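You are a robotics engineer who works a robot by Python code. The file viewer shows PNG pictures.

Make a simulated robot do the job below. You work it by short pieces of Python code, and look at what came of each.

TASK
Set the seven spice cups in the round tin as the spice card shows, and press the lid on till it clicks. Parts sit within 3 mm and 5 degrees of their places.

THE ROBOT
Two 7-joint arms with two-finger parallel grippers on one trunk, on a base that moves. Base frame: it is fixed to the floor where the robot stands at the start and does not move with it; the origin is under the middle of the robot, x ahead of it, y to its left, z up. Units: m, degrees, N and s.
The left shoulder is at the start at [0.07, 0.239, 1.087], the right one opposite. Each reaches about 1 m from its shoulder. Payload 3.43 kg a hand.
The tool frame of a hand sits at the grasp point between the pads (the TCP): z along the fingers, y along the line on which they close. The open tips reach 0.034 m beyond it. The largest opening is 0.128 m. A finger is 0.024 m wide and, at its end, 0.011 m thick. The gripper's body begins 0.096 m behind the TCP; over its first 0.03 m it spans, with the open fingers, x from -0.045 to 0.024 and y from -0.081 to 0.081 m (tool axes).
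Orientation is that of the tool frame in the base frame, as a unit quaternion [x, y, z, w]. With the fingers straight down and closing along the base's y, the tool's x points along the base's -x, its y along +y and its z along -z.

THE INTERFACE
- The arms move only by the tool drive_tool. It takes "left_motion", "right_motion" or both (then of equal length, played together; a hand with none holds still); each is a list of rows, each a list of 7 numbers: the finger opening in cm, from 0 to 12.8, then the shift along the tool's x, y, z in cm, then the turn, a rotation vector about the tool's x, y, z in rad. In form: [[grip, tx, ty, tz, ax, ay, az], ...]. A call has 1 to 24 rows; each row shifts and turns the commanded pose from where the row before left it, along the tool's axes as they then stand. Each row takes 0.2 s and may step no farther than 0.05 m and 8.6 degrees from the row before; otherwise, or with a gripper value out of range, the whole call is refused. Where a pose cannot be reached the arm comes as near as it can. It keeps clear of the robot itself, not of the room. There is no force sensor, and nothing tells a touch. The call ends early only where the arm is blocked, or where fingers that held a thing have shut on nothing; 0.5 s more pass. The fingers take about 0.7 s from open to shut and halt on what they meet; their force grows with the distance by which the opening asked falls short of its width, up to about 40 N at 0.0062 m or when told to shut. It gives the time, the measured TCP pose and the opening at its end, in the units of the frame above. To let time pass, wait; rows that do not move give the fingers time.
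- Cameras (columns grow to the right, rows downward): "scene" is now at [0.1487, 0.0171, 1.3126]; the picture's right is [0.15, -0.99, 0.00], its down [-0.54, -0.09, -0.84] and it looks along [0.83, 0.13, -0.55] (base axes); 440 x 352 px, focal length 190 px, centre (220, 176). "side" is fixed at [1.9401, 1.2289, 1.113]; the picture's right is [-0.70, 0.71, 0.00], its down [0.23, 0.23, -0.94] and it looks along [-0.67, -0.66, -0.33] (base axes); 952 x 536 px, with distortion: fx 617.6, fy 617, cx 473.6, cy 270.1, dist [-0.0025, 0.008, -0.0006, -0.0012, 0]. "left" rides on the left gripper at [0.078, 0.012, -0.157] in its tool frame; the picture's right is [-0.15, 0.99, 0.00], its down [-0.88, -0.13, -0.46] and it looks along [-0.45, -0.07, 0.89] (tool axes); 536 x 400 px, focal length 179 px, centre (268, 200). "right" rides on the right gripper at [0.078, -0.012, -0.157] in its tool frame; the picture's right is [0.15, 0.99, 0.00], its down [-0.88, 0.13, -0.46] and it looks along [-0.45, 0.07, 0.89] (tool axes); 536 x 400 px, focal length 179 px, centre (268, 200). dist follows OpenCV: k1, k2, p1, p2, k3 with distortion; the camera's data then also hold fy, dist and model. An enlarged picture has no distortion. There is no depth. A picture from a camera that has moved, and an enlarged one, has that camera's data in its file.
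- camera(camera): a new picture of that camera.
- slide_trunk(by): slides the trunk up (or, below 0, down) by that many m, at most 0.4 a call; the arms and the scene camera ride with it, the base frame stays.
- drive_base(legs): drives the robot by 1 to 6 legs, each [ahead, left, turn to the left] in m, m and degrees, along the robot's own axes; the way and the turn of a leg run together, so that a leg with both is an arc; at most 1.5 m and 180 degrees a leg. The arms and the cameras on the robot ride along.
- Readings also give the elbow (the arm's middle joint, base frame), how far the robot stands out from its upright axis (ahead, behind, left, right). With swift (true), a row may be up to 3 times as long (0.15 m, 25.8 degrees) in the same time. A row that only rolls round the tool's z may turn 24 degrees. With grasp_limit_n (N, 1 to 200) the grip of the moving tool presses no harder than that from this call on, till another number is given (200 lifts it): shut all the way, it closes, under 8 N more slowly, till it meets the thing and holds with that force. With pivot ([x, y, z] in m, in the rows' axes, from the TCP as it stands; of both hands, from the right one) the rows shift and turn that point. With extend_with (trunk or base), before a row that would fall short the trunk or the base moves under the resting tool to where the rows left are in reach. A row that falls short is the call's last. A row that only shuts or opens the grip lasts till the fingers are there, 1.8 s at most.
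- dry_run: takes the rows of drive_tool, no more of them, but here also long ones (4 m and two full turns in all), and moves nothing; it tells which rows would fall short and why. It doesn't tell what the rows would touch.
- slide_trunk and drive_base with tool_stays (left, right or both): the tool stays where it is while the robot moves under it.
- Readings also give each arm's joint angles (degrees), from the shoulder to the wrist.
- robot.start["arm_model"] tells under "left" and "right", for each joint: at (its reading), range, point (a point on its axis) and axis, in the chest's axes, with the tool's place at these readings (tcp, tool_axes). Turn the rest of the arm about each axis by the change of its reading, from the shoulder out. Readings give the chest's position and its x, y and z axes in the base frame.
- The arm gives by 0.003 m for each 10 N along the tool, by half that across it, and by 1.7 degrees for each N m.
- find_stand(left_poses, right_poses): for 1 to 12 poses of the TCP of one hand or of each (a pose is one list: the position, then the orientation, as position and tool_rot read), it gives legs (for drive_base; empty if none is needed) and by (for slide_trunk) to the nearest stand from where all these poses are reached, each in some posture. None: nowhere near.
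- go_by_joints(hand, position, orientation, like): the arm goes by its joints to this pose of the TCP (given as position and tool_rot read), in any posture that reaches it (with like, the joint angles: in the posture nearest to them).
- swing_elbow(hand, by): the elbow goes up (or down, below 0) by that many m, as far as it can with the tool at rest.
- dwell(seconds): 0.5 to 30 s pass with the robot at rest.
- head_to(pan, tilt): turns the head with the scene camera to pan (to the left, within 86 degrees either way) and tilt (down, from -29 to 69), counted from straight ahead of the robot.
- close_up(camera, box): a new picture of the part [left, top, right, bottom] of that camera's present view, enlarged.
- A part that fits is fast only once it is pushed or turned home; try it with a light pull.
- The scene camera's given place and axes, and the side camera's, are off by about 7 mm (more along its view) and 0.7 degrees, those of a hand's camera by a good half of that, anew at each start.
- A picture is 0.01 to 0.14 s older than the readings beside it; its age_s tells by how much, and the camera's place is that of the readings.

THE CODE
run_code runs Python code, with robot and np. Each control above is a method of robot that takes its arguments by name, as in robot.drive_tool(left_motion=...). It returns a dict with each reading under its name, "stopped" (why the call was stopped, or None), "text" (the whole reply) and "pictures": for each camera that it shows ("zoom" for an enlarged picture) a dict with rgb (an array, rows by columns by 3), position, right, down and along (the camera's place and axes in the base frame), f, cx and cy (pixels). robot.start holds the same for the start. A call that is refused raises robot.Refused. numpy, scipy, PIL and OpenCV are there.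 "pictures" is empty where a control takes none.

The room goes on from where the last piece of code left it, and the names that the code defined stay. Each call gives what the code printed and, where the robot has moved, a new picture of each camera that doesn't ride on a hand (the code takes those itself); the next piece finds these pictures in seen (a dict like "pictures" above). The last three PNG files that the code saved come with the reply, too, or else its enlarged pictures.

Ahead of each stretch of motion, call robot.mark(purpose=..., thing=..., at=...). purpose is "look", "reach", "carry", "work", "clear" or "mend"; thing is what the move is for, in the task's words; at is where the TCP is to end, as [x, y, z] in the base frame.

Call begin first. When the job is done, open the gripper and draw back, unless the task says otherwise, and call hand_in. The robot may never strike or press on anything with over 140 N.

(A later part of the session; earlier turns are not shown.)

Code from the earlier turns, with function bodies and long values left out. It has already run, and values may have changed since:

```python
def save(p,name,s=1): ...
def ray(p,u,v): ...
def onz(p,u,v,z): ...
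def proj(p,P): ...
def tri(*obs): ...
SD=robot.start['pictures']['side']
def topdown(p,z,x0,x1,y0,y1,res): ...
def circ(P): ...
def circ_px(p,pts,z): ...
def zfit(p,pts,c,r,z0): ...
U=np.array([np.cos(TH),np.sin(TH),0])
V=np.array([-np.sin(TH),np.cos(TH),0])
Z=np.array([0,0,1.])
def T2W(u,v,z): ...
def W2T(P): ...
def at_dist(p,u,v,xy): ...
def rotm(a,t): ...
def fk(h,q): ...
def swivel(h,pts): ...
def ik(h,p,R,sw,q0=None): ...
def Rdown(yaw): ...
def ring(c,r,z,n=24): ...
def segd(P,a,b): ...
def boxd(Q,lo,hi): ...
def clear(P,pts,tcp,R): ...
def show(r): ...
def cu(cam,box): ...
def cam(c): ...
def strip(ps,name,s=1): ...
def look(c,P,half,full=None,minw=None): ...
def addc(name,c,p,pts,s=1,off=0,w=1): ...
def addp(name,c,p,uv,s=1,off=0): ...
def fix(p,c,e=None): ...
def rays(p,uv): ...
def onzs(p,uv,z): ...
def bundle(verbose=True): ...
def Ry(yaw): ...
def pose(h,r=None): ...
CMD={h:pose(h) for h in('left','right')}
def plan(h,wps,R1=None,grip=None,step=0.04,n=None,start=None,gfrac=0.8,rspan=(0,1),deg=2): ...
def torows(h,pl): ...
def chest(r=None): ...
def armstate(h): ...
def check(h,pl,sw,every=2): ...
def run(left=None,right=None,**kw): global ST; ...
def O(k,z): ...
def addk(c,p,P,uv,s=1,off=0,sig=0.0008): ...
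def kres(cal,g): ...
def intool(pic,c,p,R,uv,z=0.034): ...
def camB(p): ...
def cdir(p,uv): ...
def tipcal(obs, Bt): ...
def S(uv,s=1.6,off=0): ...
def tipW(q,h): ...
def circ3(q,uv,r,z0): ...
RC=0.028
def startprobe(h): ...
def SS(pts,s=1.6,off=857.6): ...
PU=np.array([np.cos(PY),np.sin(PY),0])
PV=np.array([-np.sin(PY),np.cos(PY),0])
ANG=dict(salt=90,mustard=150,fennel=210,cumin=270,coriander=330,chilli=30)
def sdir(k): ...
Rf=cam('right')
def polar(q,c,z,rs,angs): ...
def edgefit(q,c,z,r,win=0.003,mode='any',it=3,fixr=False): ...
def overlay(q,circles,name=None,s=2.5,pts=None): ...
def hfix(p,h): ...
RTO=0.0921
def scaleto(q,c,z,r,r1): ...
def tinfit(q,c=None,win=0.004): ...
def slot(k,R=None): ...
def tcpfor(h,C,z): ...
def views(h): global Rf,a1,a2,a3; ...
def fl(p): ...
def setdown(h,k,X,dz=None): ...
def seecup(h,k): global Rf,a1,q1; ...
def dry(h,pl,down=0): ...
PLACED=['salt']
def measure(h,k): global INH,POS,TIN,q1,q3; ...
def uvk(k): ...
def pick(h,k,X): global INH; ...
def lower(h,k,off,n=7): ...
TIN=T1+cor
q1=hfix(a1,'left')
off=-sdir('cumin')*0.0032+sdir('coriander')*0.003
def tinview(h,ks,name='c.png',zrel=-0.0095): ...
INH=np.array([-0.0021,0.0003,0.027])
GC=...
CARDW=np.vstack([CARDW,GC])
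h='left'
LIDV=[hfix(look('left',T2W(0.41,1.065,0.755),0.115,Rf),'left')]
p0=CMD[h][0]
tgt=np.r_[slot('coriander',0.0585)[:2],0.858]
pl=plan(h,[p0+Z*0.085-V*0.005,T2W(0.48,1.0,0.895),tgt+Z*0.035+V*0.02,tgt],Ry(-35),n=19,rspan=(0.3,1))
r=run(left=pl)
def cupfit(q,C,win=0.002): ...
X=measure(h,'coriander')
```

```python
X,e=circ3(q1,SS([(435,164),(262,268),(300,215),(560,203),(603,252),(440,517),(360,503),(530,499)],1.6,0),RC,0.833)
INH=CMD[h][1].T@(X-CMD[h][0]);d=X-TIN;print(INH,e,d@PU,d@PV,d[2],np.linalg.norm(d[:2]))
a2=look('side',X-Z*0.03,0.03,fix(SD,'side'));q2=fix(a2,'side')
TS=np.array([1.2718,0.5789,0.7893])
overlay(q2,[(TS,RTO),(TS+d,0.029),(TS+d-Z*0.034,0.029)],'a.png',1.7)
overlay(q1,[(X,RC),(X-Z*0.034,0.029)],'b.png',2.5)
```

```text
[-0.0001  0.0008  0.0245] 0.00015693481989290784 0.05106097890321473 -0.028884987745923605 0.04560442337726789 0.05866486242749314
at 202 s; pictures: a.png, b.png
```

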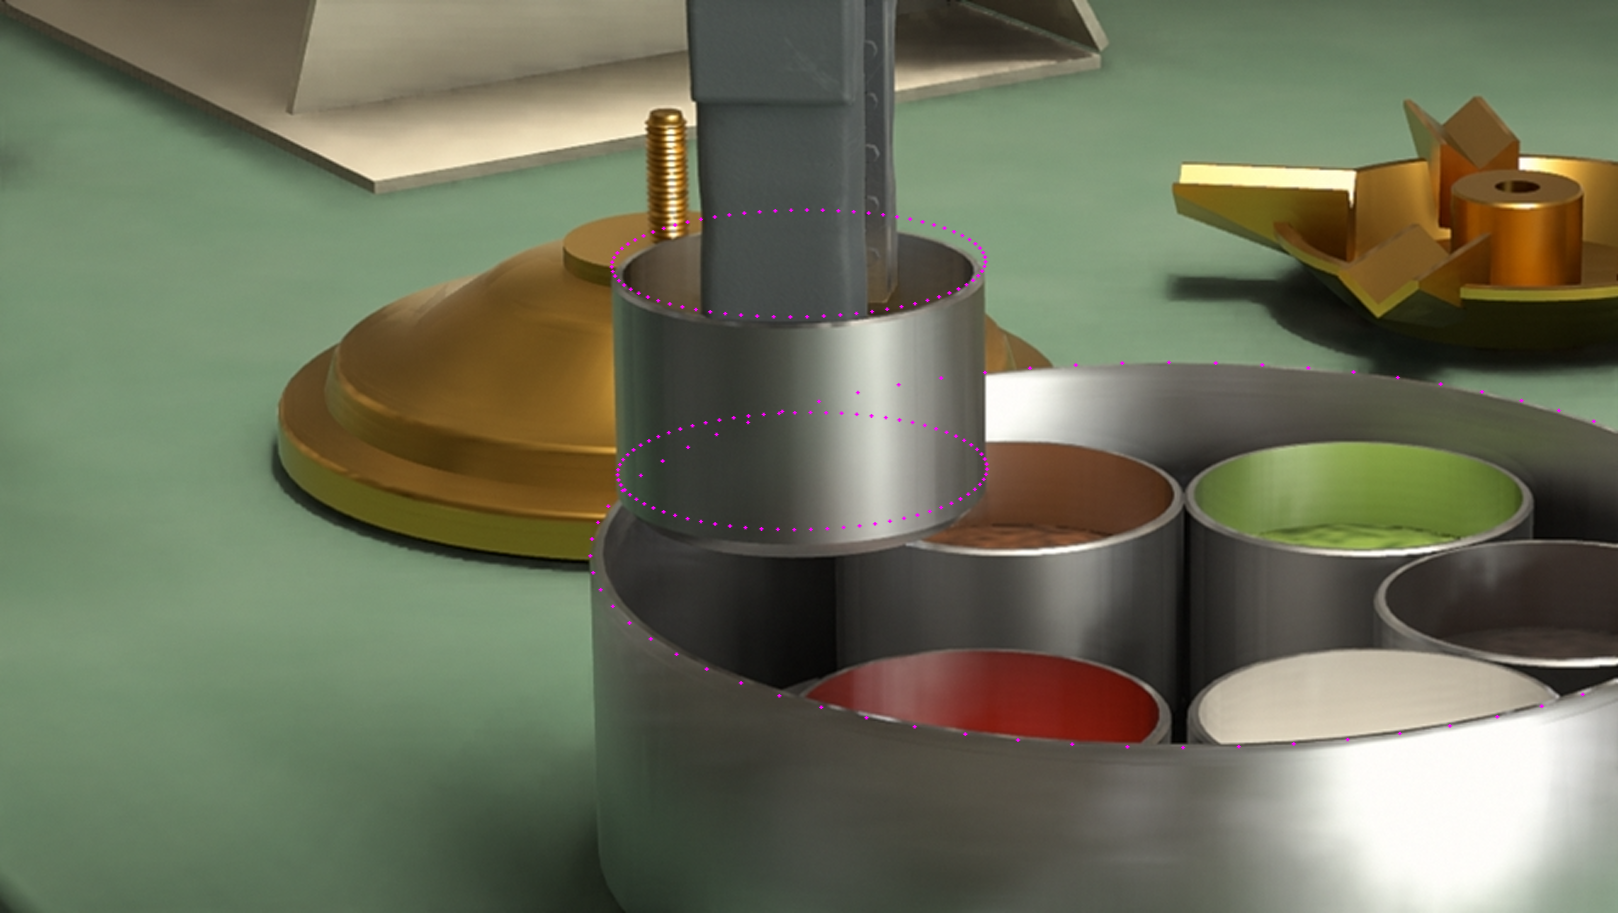

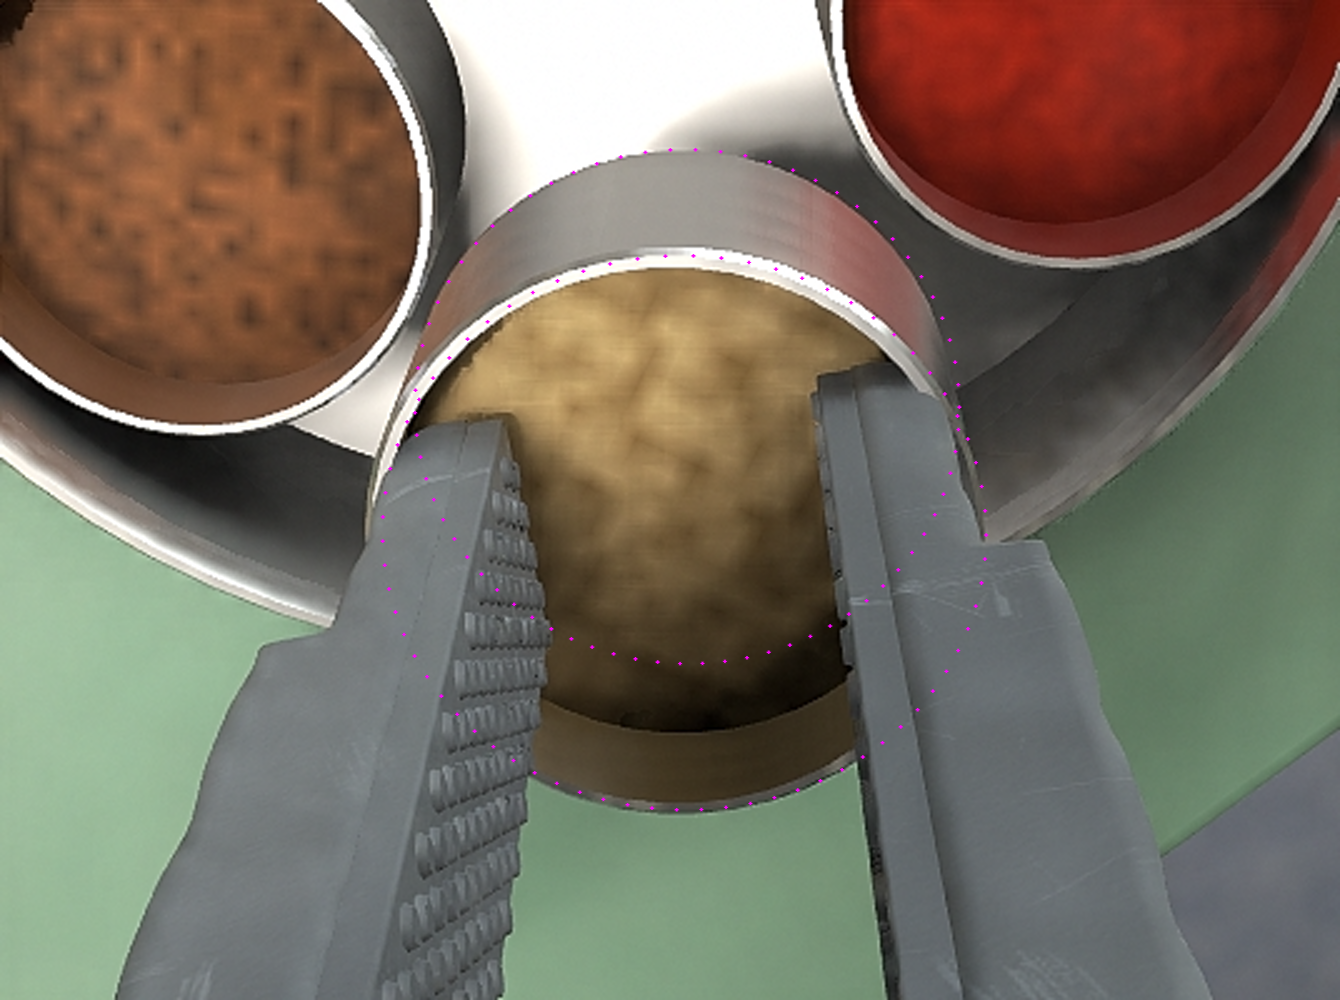

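```python
INH=np.array([-0.0002,0.0003,0.0255]);ANG['coriander']=329.6;TIN[2]=0.7884
r=lower(h,'coriander',-sdir('coriander')*0.0007,n=8)
def cupfit(q,C,win=0.002):
    A=edgefit(q,C,C[2],0.0275,win,'any');print(' cupfit',A[1:4]);return np.r_[A[0],C[2]]
X=measure(h,'coriander')
a2=look('side',TIN,0.03,fix(SD,'side'));overlay(fix(a2,'side'),[(TS,RTO),(TS+X-TIN,0.029)],'c.png',1.7);
```

```text
left t 205.6 at [0.4845 0.7268 0.809 ] err mm [ 0.1 -1.4  2.6] deg [0.15 0.06 0.16] grip 0.0286
left q [40.4, 13.4, -62.3, 76.4, 40.8, -88.0, 17.9] sw -28 lamp [0.166 0.171] card [0.289 0.32 ] chest [-0.097   0.6782  1.3951]
 tinfit (np.float64(0.09187131392485466), np.float64(0.15), 209)
 cupfit (np.float64(0.028529908105426948), np.float64(0.14), 136)
tin [1.2716 0.579  0.788 ] cup rel [ 51.5 -30.1  -7.1] err to slot [-0.2  0.3] in tool [-0.0003  0.0003  0.0255]
   salt R 60.1 ang 90.0 r 28.6 (np.float64(0.04), 223)
   mustard R 60.3 ang 149.3 r 27.4 (np.float64(0.05), 240)
   fennel R 59.4 ang 209.2 r 28.6 (np.float64(0.05), 225)
   chilli R 61.1 ang 29.2 r 28.0 (np.float64(0.12), 180)
   cumin R 58.8 ang 269.0 r 28.1 (np.float64(0.13), 178)
at 212 s; pictures: scene, side, a.png, b.png, c.png
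```

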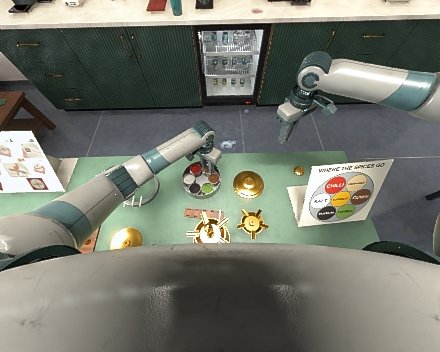

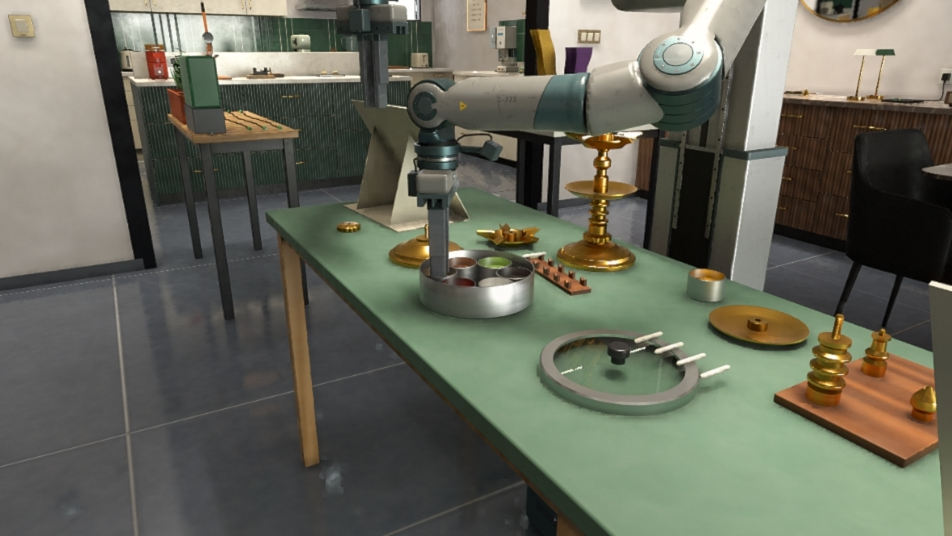

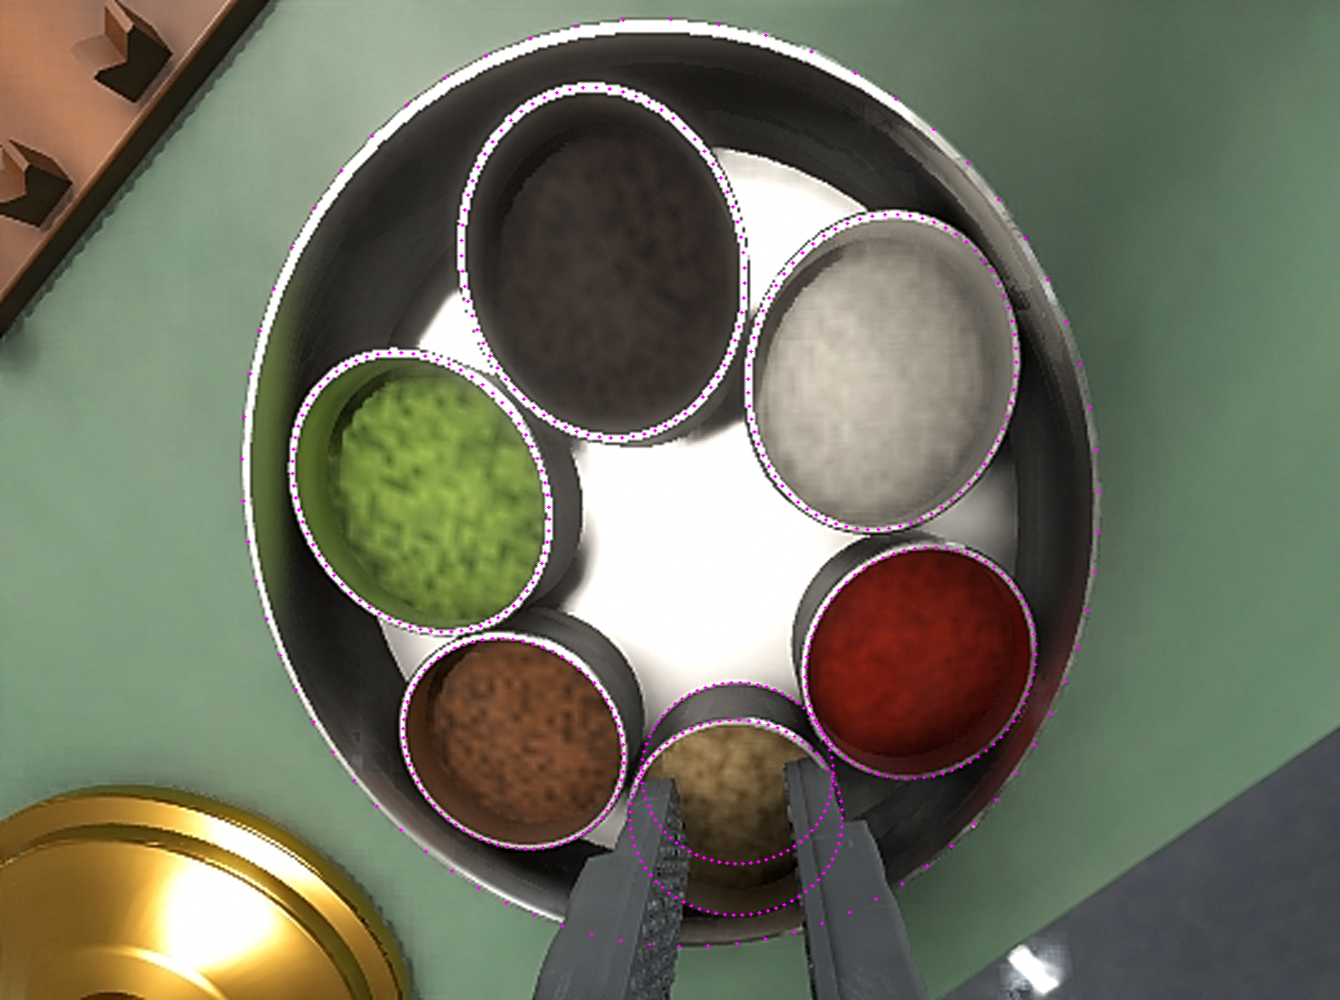

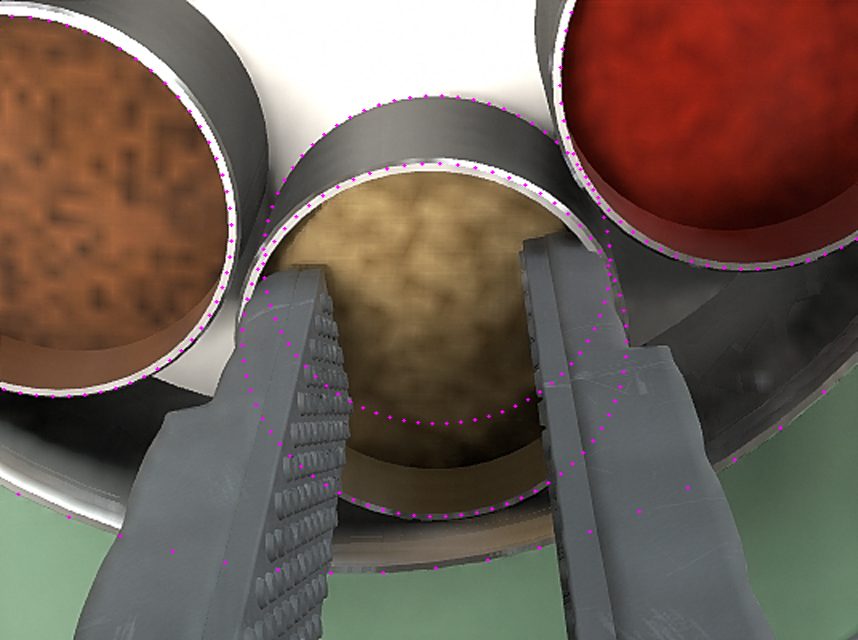

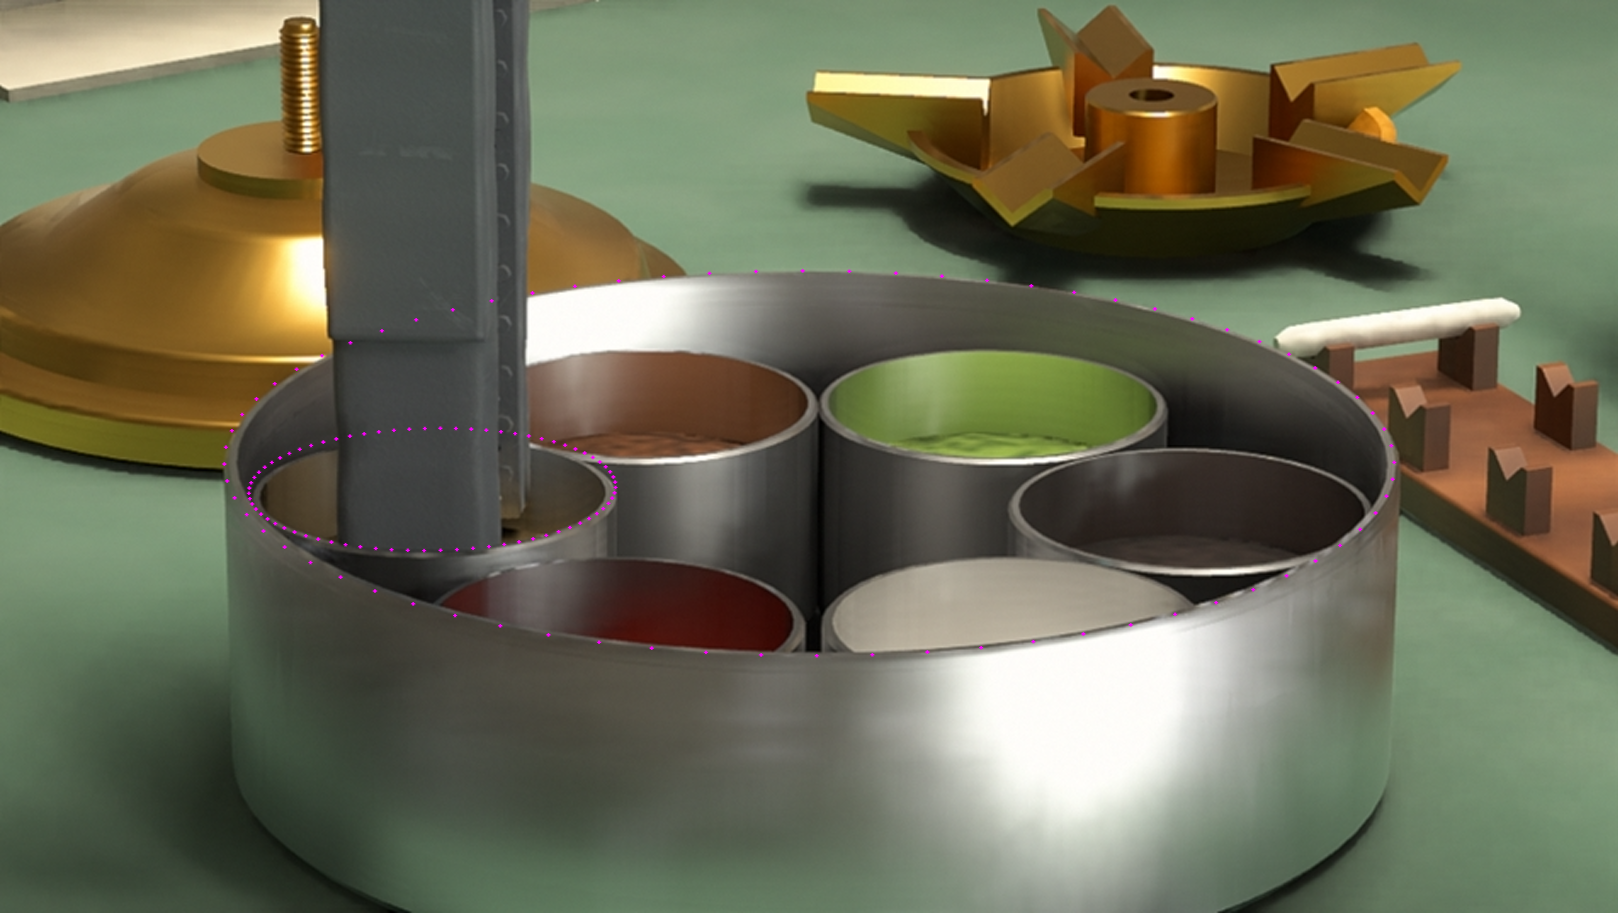

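```python
RR=0.0602
r=setdown(h,'coriander',X,dz=-0.0023);assert r['left_gripper_width']<0.018
RR=0.060;PLACED.append('coriander')
tgt=O('turmeric',0.823);p0=CMD[h][0]
robot.mark(purpose='reach',thing='turmeric spice cup',at=fl(O('turmeric',0.801)))
pl=plan(h,[p0+Z*0.03,p0+Z*0.07,T2W(0.32,0.91,0.88),tgt+Z*0.03+U*0.01,tgt],Ry(-60),n=17,rspan=(0.1,0.85))
check(h,pl,-25,2);dry(h,pl,0.022)
r=run(left=pl)
X=seecup(h,'turmeric')
_=tinview('right',PLACED,zrel=-0.0103)
```

```text
set [ 0.3 -0.5 -2.3]
left t 213.9 at [0.4856 0.727  0.8062] err mm [ 0.9 -1.   2.1] deg [ 0.17 -0.46  0.16] grip 0.0155
left q [40.2, 13.3, -62.4, 76.3, 40.3, -87.6, 18.0] sw -28 lamp [0.163 0.17 ] card [0.288 0.32 ] chest [-0.0971  0.6783  1.3951]
   [0.4845 0.7278 0.8089] [ 42.  14. -65.  76.  43. -86.  19.] 0.0 lamp [0.173 0.171] card [0.29  0.321]
   [0.4845 0.7278 0.8471] [ 44.  16. -65.  81.  45. -90.  21.] 0.0 lamp [0.19  0.172] card [0.291 0.318]
   [0.4436 0.773  0.8738] [ 41.  24. -63.  95.  47. -95.  21.] 0.0 lamp [0.199 0.156] card [0.252 0.351]
   [0.389  0.8329 0.8774] [ 35.  33. -60. 108.  46. -97.  17.] 0.0 lamp [0.192 0.116] card [0.221 0.367]
   [0.327  0.8851 0.8765] [ 26.  41. -56. 119.  44. -96.  12.] 0.0 lamp [0.181 0.104] card [0.196 0.313]
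   [0.2547 0.9209 0.8706] [ 15.  47. -51. 128.  40. -95.   7.] 0.0 lamp [0.168 0.09 ] card [0.195 0.276]
   [0.1766 0.9387 0.8585] [  1.  51. -48. 135.  32. -92.   3.] 0.0 lamp [0.146 0.089] card [0.221 0.259]
   [0.1244 0.9482 0.8378] [ -9.  52. -46. 136.  25. -88.   3.] 0.0 lamp [0.14  0.114] card [0.246 0.239]
   [0.1128 0.9496 0.823 ] [-12.  52. -47. 135.  23. -85.   2.] 0.0 lamp [0.135 0.117] card [0.246 0.232]
every row is in reach
left t 218.6 at [0.1127 0.9485 0.8241] err mm [-0.4 -1.   1.1] deg [-0.14 -0.18  0.39] grip 0.0155
left q [6.5, 58.1, -70.7, 135.0, 22.7, -80.3, 16.7] sw -10 lamp [0.134 0.116] card [0.244 0.233] chest [-0.0986  0.6785  1.3966]
 cupfit (np.float64(0.02716489234545982), np.float64(0.07), 83)
 cupfit (np.float64(0.02715267063199948), np.float64(0.07), 181)
cup [1.0087 0.8441 0.7768] from tcp [ -1.4  -0.8 -46.2]
 tinfit (np.float64(0.0932710117293043), np.float64(0.22), 196)
tin by right [1.2699 0.5801 0.7933]
   salt R 59.5 ang 90.7 r 28.8 (np.float64(0.22), 186)
   mustard R 60.4 ang 149.1 r 27.2 (np.float64(0.09), 240)
   fennel R 59.0 ang 209.2 r 28.7 (np.float64(0.16), 189)
   chilli R 59.7 ang 30.0 r 28.9 (np.float64(0.15), 207)
   cumin R 57.8 ang 268.8 r 27.2 (np.float64(0.1), 168)
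   coriander R 59.2 ang 328.2 r 28.9 (np.float64(0.16), 184)
at 219 s; pictures: scene, side, a.png, c.png
```

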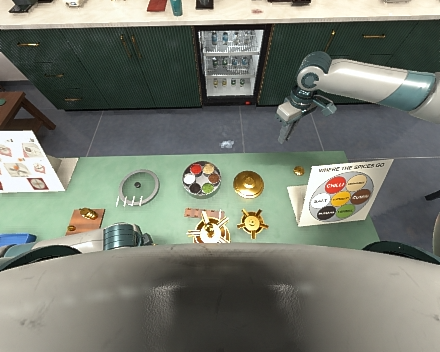

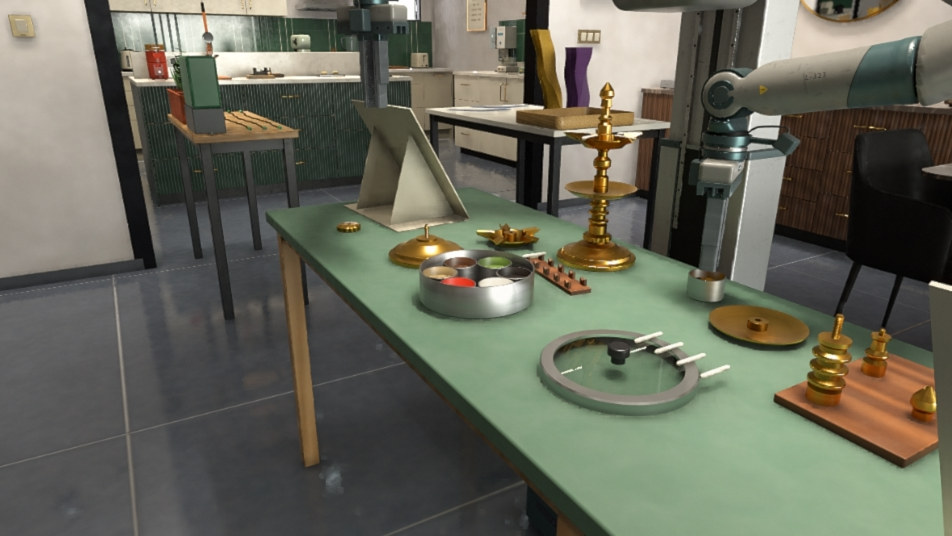

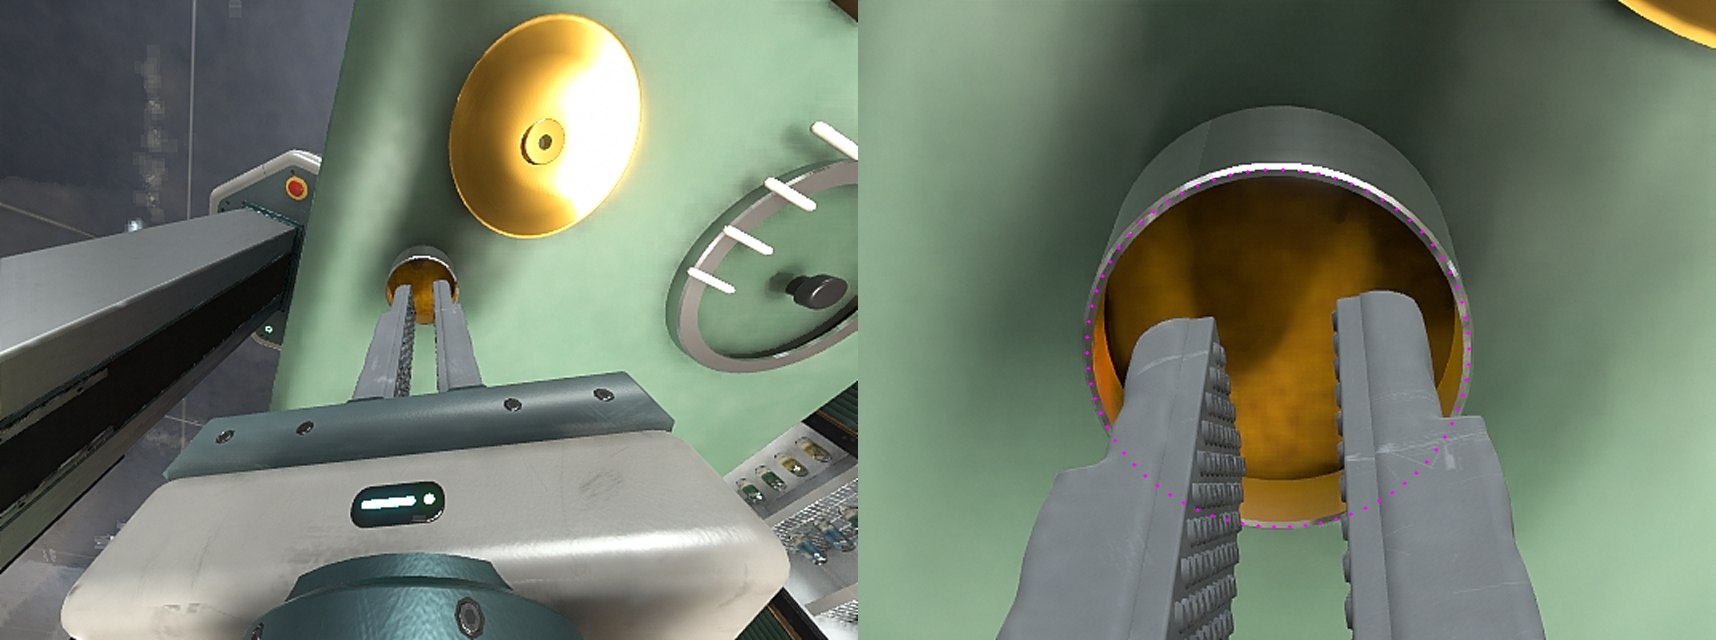

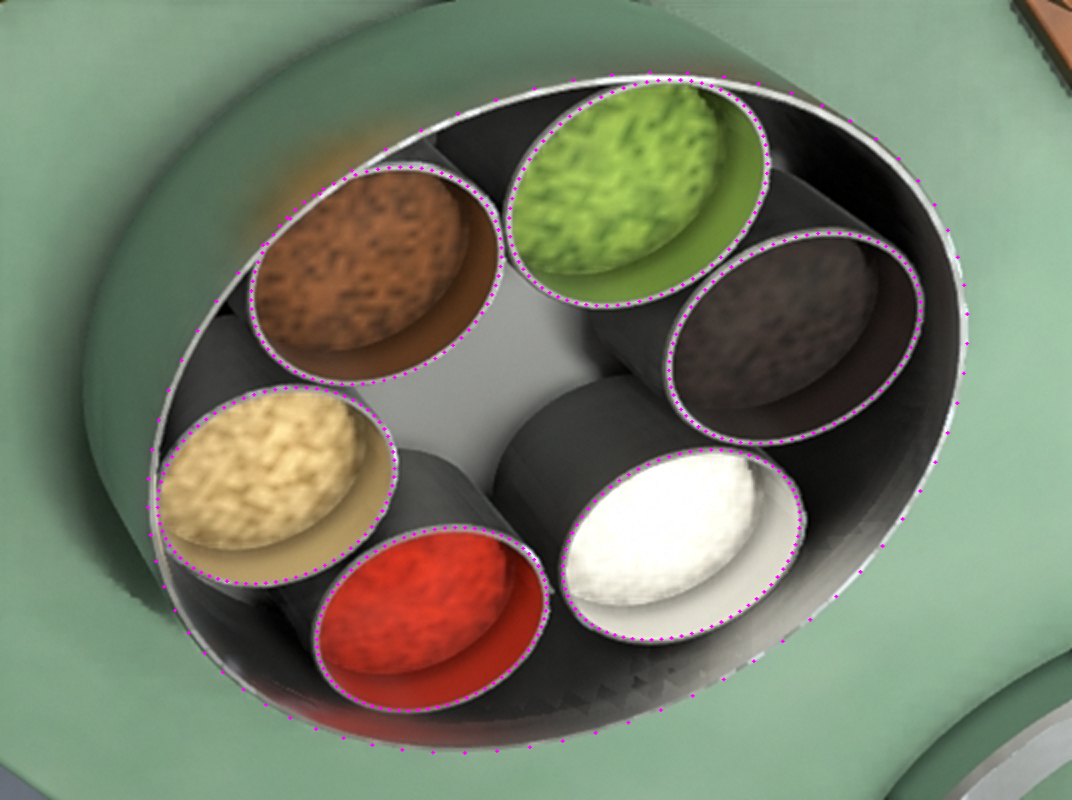

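```python
LIDV.append(hfix(look('left',T2W(0.36,1.06,0.755),0.08,Rf),'left'))
pick(h,'turmeric',X)
p0=CMD[h][0];tgt=np.r_[(TIN+PV*0.0008)[:2],0.853]
robot.mark(purpose='carry',thing='turmeric spice cup',at=fl(np.r_[TIN[:2],0.804]))
pl=plan(h,[p0+Z*0.055+U*0.005,T2W(0.33,0.91,0.895),tgt+Z*0.04+V*0.005,tgt],Ry(-40),n=17,rspan=(0.3,0.95))
check(h,pl,-20,3);dry(h,pl,0.05)
r=run(left=pl)
X=measure(h,'turmeric')
a2=look('side',TIN+Z*0.01,0.03,fix(SD,'side'));overlay(fix(a2,'side'),[(TS,RTO),(TS+X-TIN,0.029),(TS+X-TIN-Z*0.034,0.029)],'c.png',1.7);
```

```text
left t 224.7 at [0.1122 0.9471 0.802 ] err mm [ 0.2 -1.5  1.2] deg [-0.23 -0.11  0.23] grip 0.0284
left q [5.7, 56.8, -71.2, 131.6, 21.5, -77.9, 16.0] sw -10 lamp [0.124 0.119] card [0.235 0.224] chest [-0.0987  0.6784  1.3966]
   [0.1155 0.9481 0.8167] [ -6.  54. -54. 133.  23. -83.   7.] 0.0 lamp [0.13  0.116] card [0.24 0.23]
   [0.1805 0.9369 0.8648] [  7.  53. -55. 135.  34. -91.   7.] 0.0 lamp [0.149 0.087] card [0.226 0.264]
   [0.2802 0.9137 0.885 ] [ 24.  48. -59. 126.  45. -93.  11.] 0.0 lamp [0.186 0.105] card [0.213 0.292]
   [0.3662 0.8565 0.8939] [ 37.  38. -64. 114.  49. -95.  18.] 0.0 lamp [0.198 0.114] card [0.232 0.35 ]
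   [0.4227 0.778  0.8812] [ 43.  27. -68. 100.  49. -94.  24.] 0.0 lamp [0.197 0.134] card [0.253 0.353]
   [0.4333 0.7596 0.853 ] [ 42.  23. -69.  94.  47. -91.  23.] 0.0 lamp [0.183 0.139] card [0.258 0.336]
every row is in reach
left t 230.2 at [0.434  0.759  0.8554] err mm [ 0.6 -0.8  2.4] deg [ 0.1  -0.05  0.03] grip 0.0289
left q [38.1, 21.3, -62.0, 94.8, 42.8, -95.6, 19.9] sw -27 lamp [0.173 0.14 ] card [0.25  0.335] chest [-0.0973  0.6781  1.3969]
 tinfit (np.float64(0.0921826129783261), np.float64(0.14), 203)
 cupfit (np.float64(0.027715585138944752), np.float64(0.12), 147)
tin [1.2716 0.5789 0.7882] cup rel [ 0.6  0.3 39.8] err to slot [0.7 0.2] in tool [-0.0009 -0.0001  0.025 ]
   salt R 59.9 ang 90.0 r 28.5 (np.float64(0.04), 234)
   mustard R 60.1 ang 149.5 r 27.4 (np.float64(0.04), 240)
   fennel R 59.3 ang 209.5 r 28.6 (np.float64(0.05), 226)
   chilli R 61.0 ang 29.1 r 28.0 (np.float64(0.11), 143)
   cumin R 58.4 ang 268.7 r 27.5 (np.float64(0.05), 111)
   coriander R 60.0 ang 328.6 r 28.7 (np.float64(0.1), 91)
at 237 s; pictures: scene, side, a.png, b.png, c.png
```

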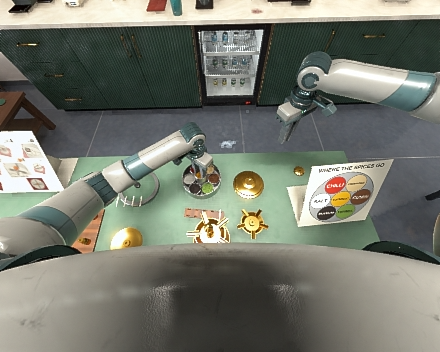

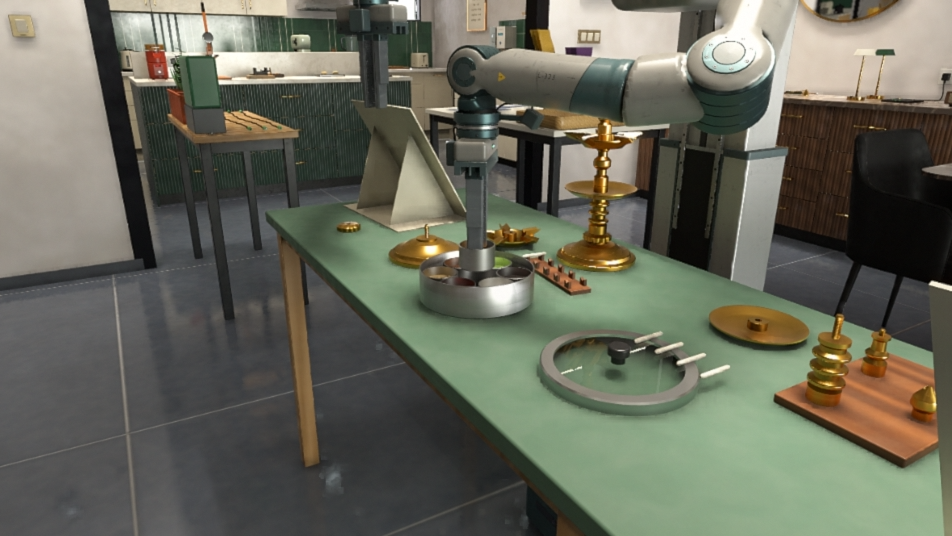

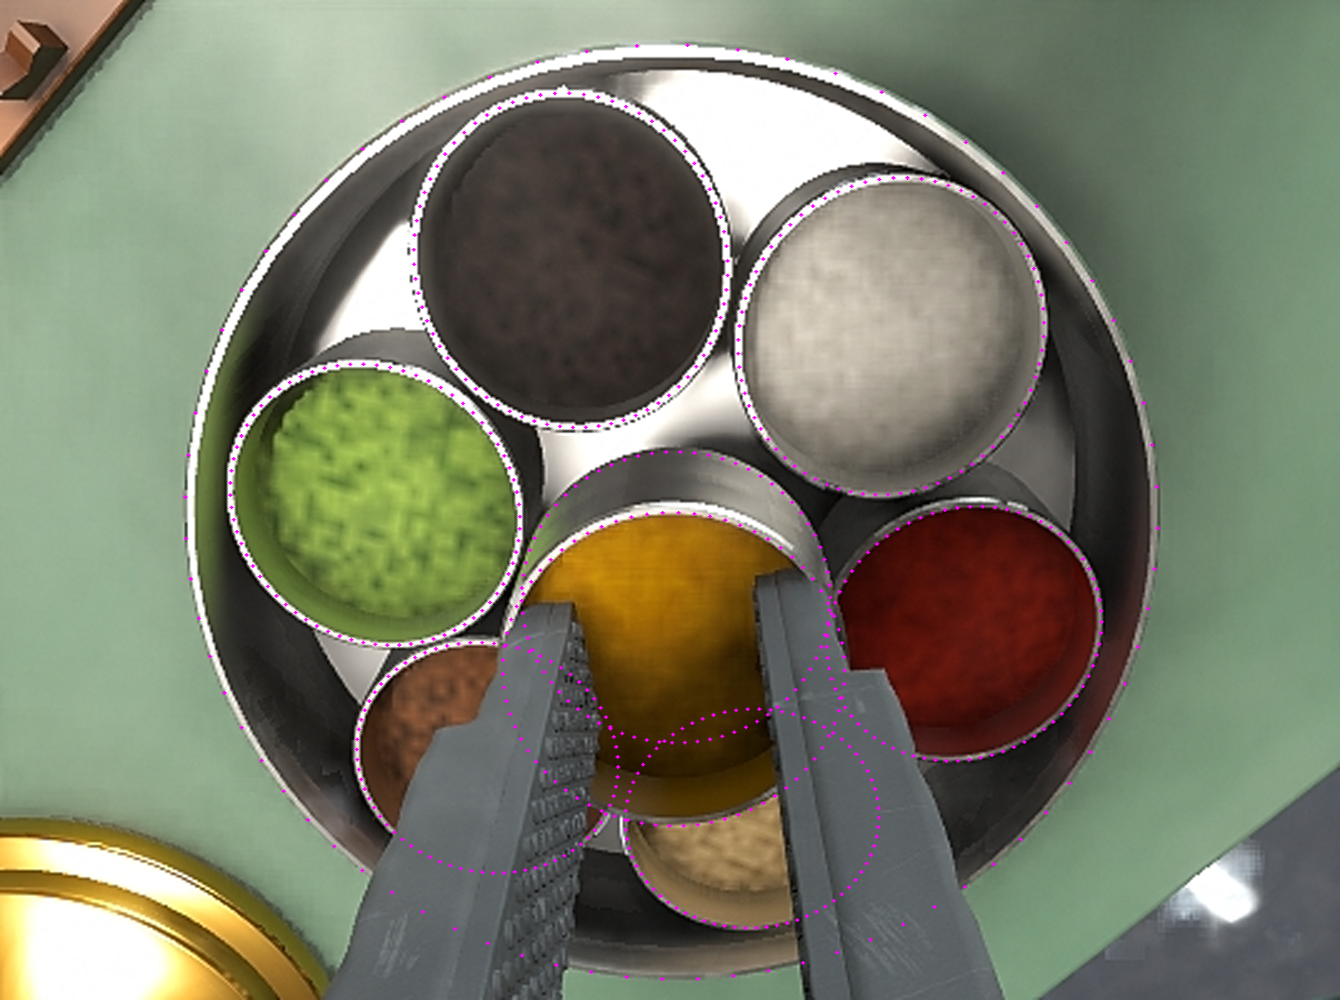

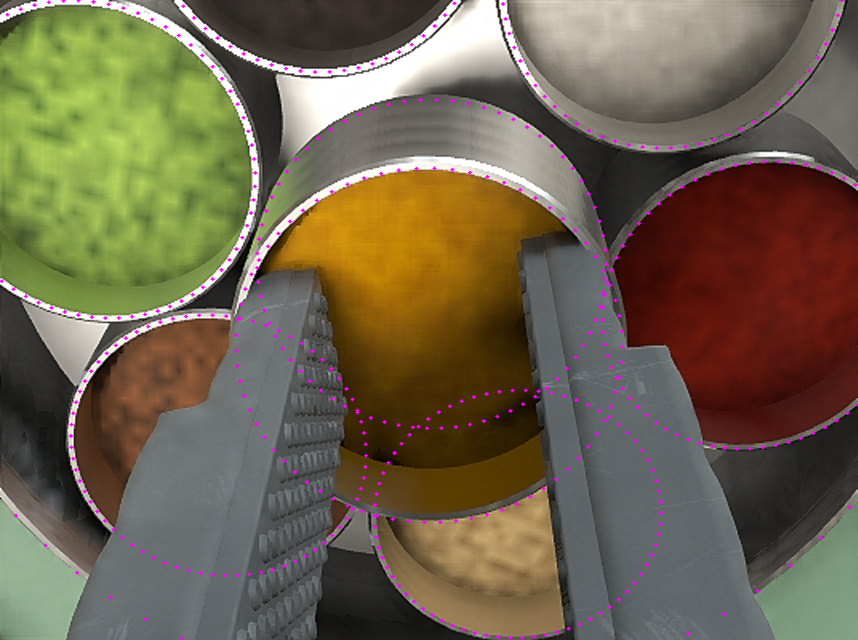

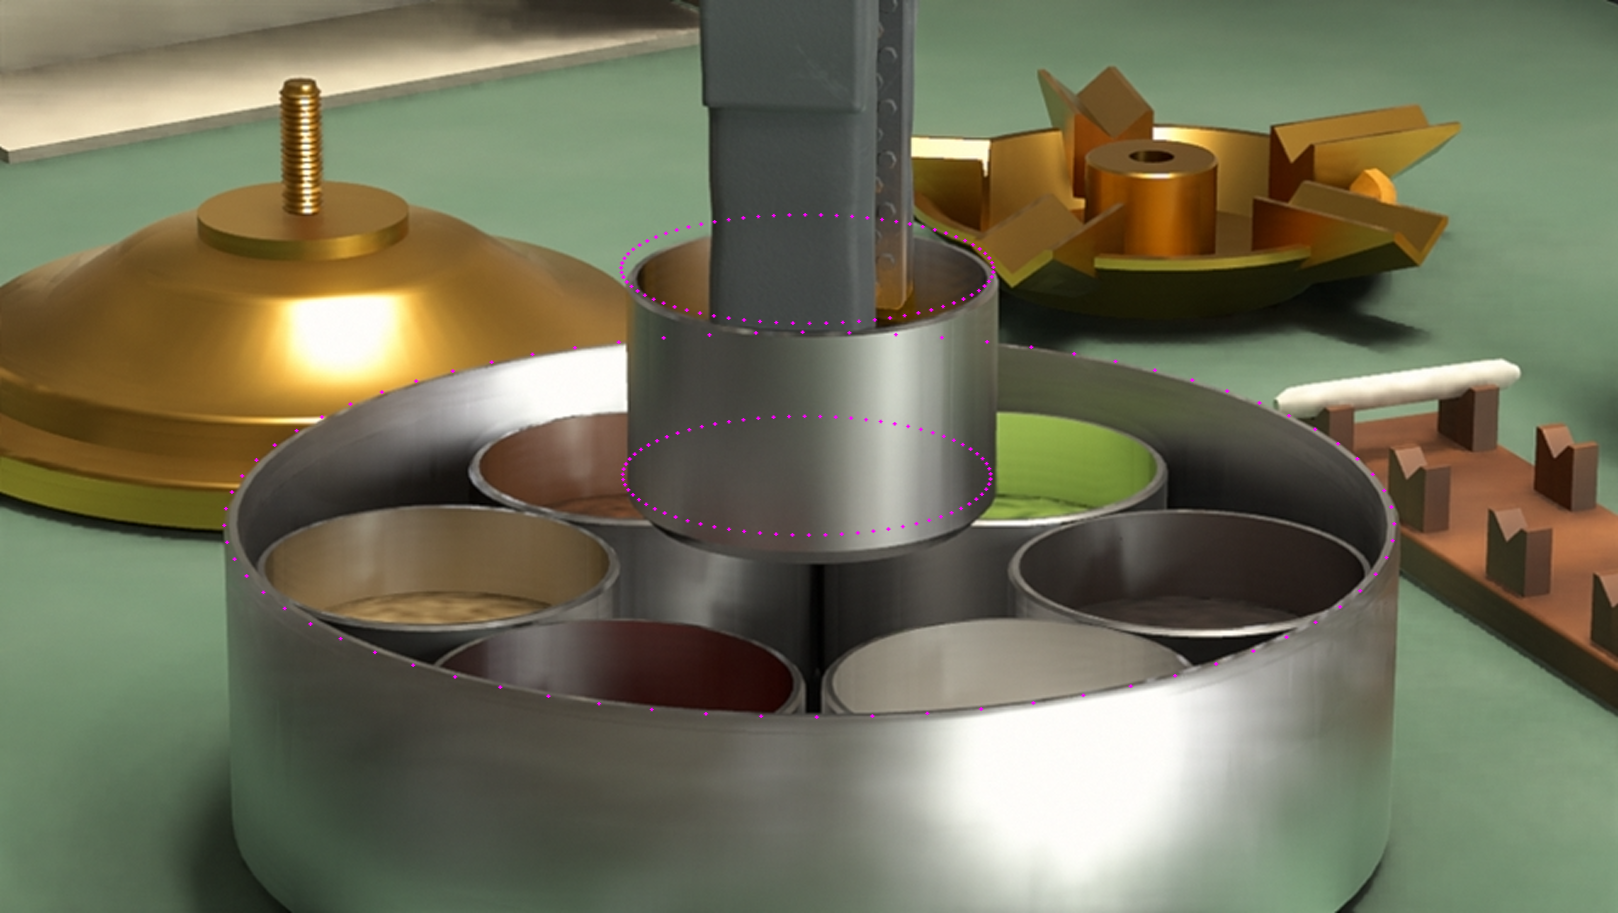

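```python
INH=np.array([-0.0002,0,0.026]);p0=CMD[h][0];zend=TIN[2]-0.0075+INH[2]
off=PU*0.0003+PV*0.0008
a=tcpfor(h,TIN+off,p0[2]-0.006);b=tcpfor(h,TIN+off,zend+0.006);c=tcpfor(h,TIN-PV*0.0016,zend)
r=run(left=plan(h,[a,(a+b)/2,b,c],n=8))
X=measure(h,'turmeric')
a2=look('side',TIN+Z*0.01,0.03,fix(SD,'side'));overlay(fix(a2,'side'),[(TS,RTO),(TS+X-TIN,0.029)],'c.png',1.7);
```

```text
left t 240.9 at [0.4343 0.7568 0.8089] err mm [ 1.1 -0.7  2.2] deg [ 0.1  -0.05  0.03] grip 0.0289
left q [36.1, 19.8, -63.3, 88.6, 40.3, -90.1, 17.6] sw -26 lamp [0.152 0.136] card [0.25  0.336] chest [-0.0974  0.6782  1.3969]
 tinfit (np.float64(0.09179436309522052), np.float64(0.12), 182)
 cupfit (np.float64(0.02884451055431934), np.float64(0.09), 156)
tin [1.2716 0.579  0.7876] cup rel [ 0.1 -1.6 -6.9] err to slot [-0.4 -1.6] in tool [-0.0002  0.0001  0.026 ]
   salt R 60.0 ang 90.0 r 28.6 (np.float64(0.05), 237)
   mustard R 60.1 ang 149.4 r 27.5 (np.float64(0.04), 240)
   fennel R 59.3 ang 209.5 r 28.6 (np.float64(0.04), 224)
   chilli R 61.1 ang 29.0 r 28.0 (np.float64(0.11), 143)
   cumin R 60.3 ang 268.5 r 27.5 (np.float64(0.07), 144)
   coriander R 59.6 ang 328.8 r 29.1 (np.float64(0.08), 111)
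at 248 s; pictures: scene, side, a.png, b.png, c.png
```

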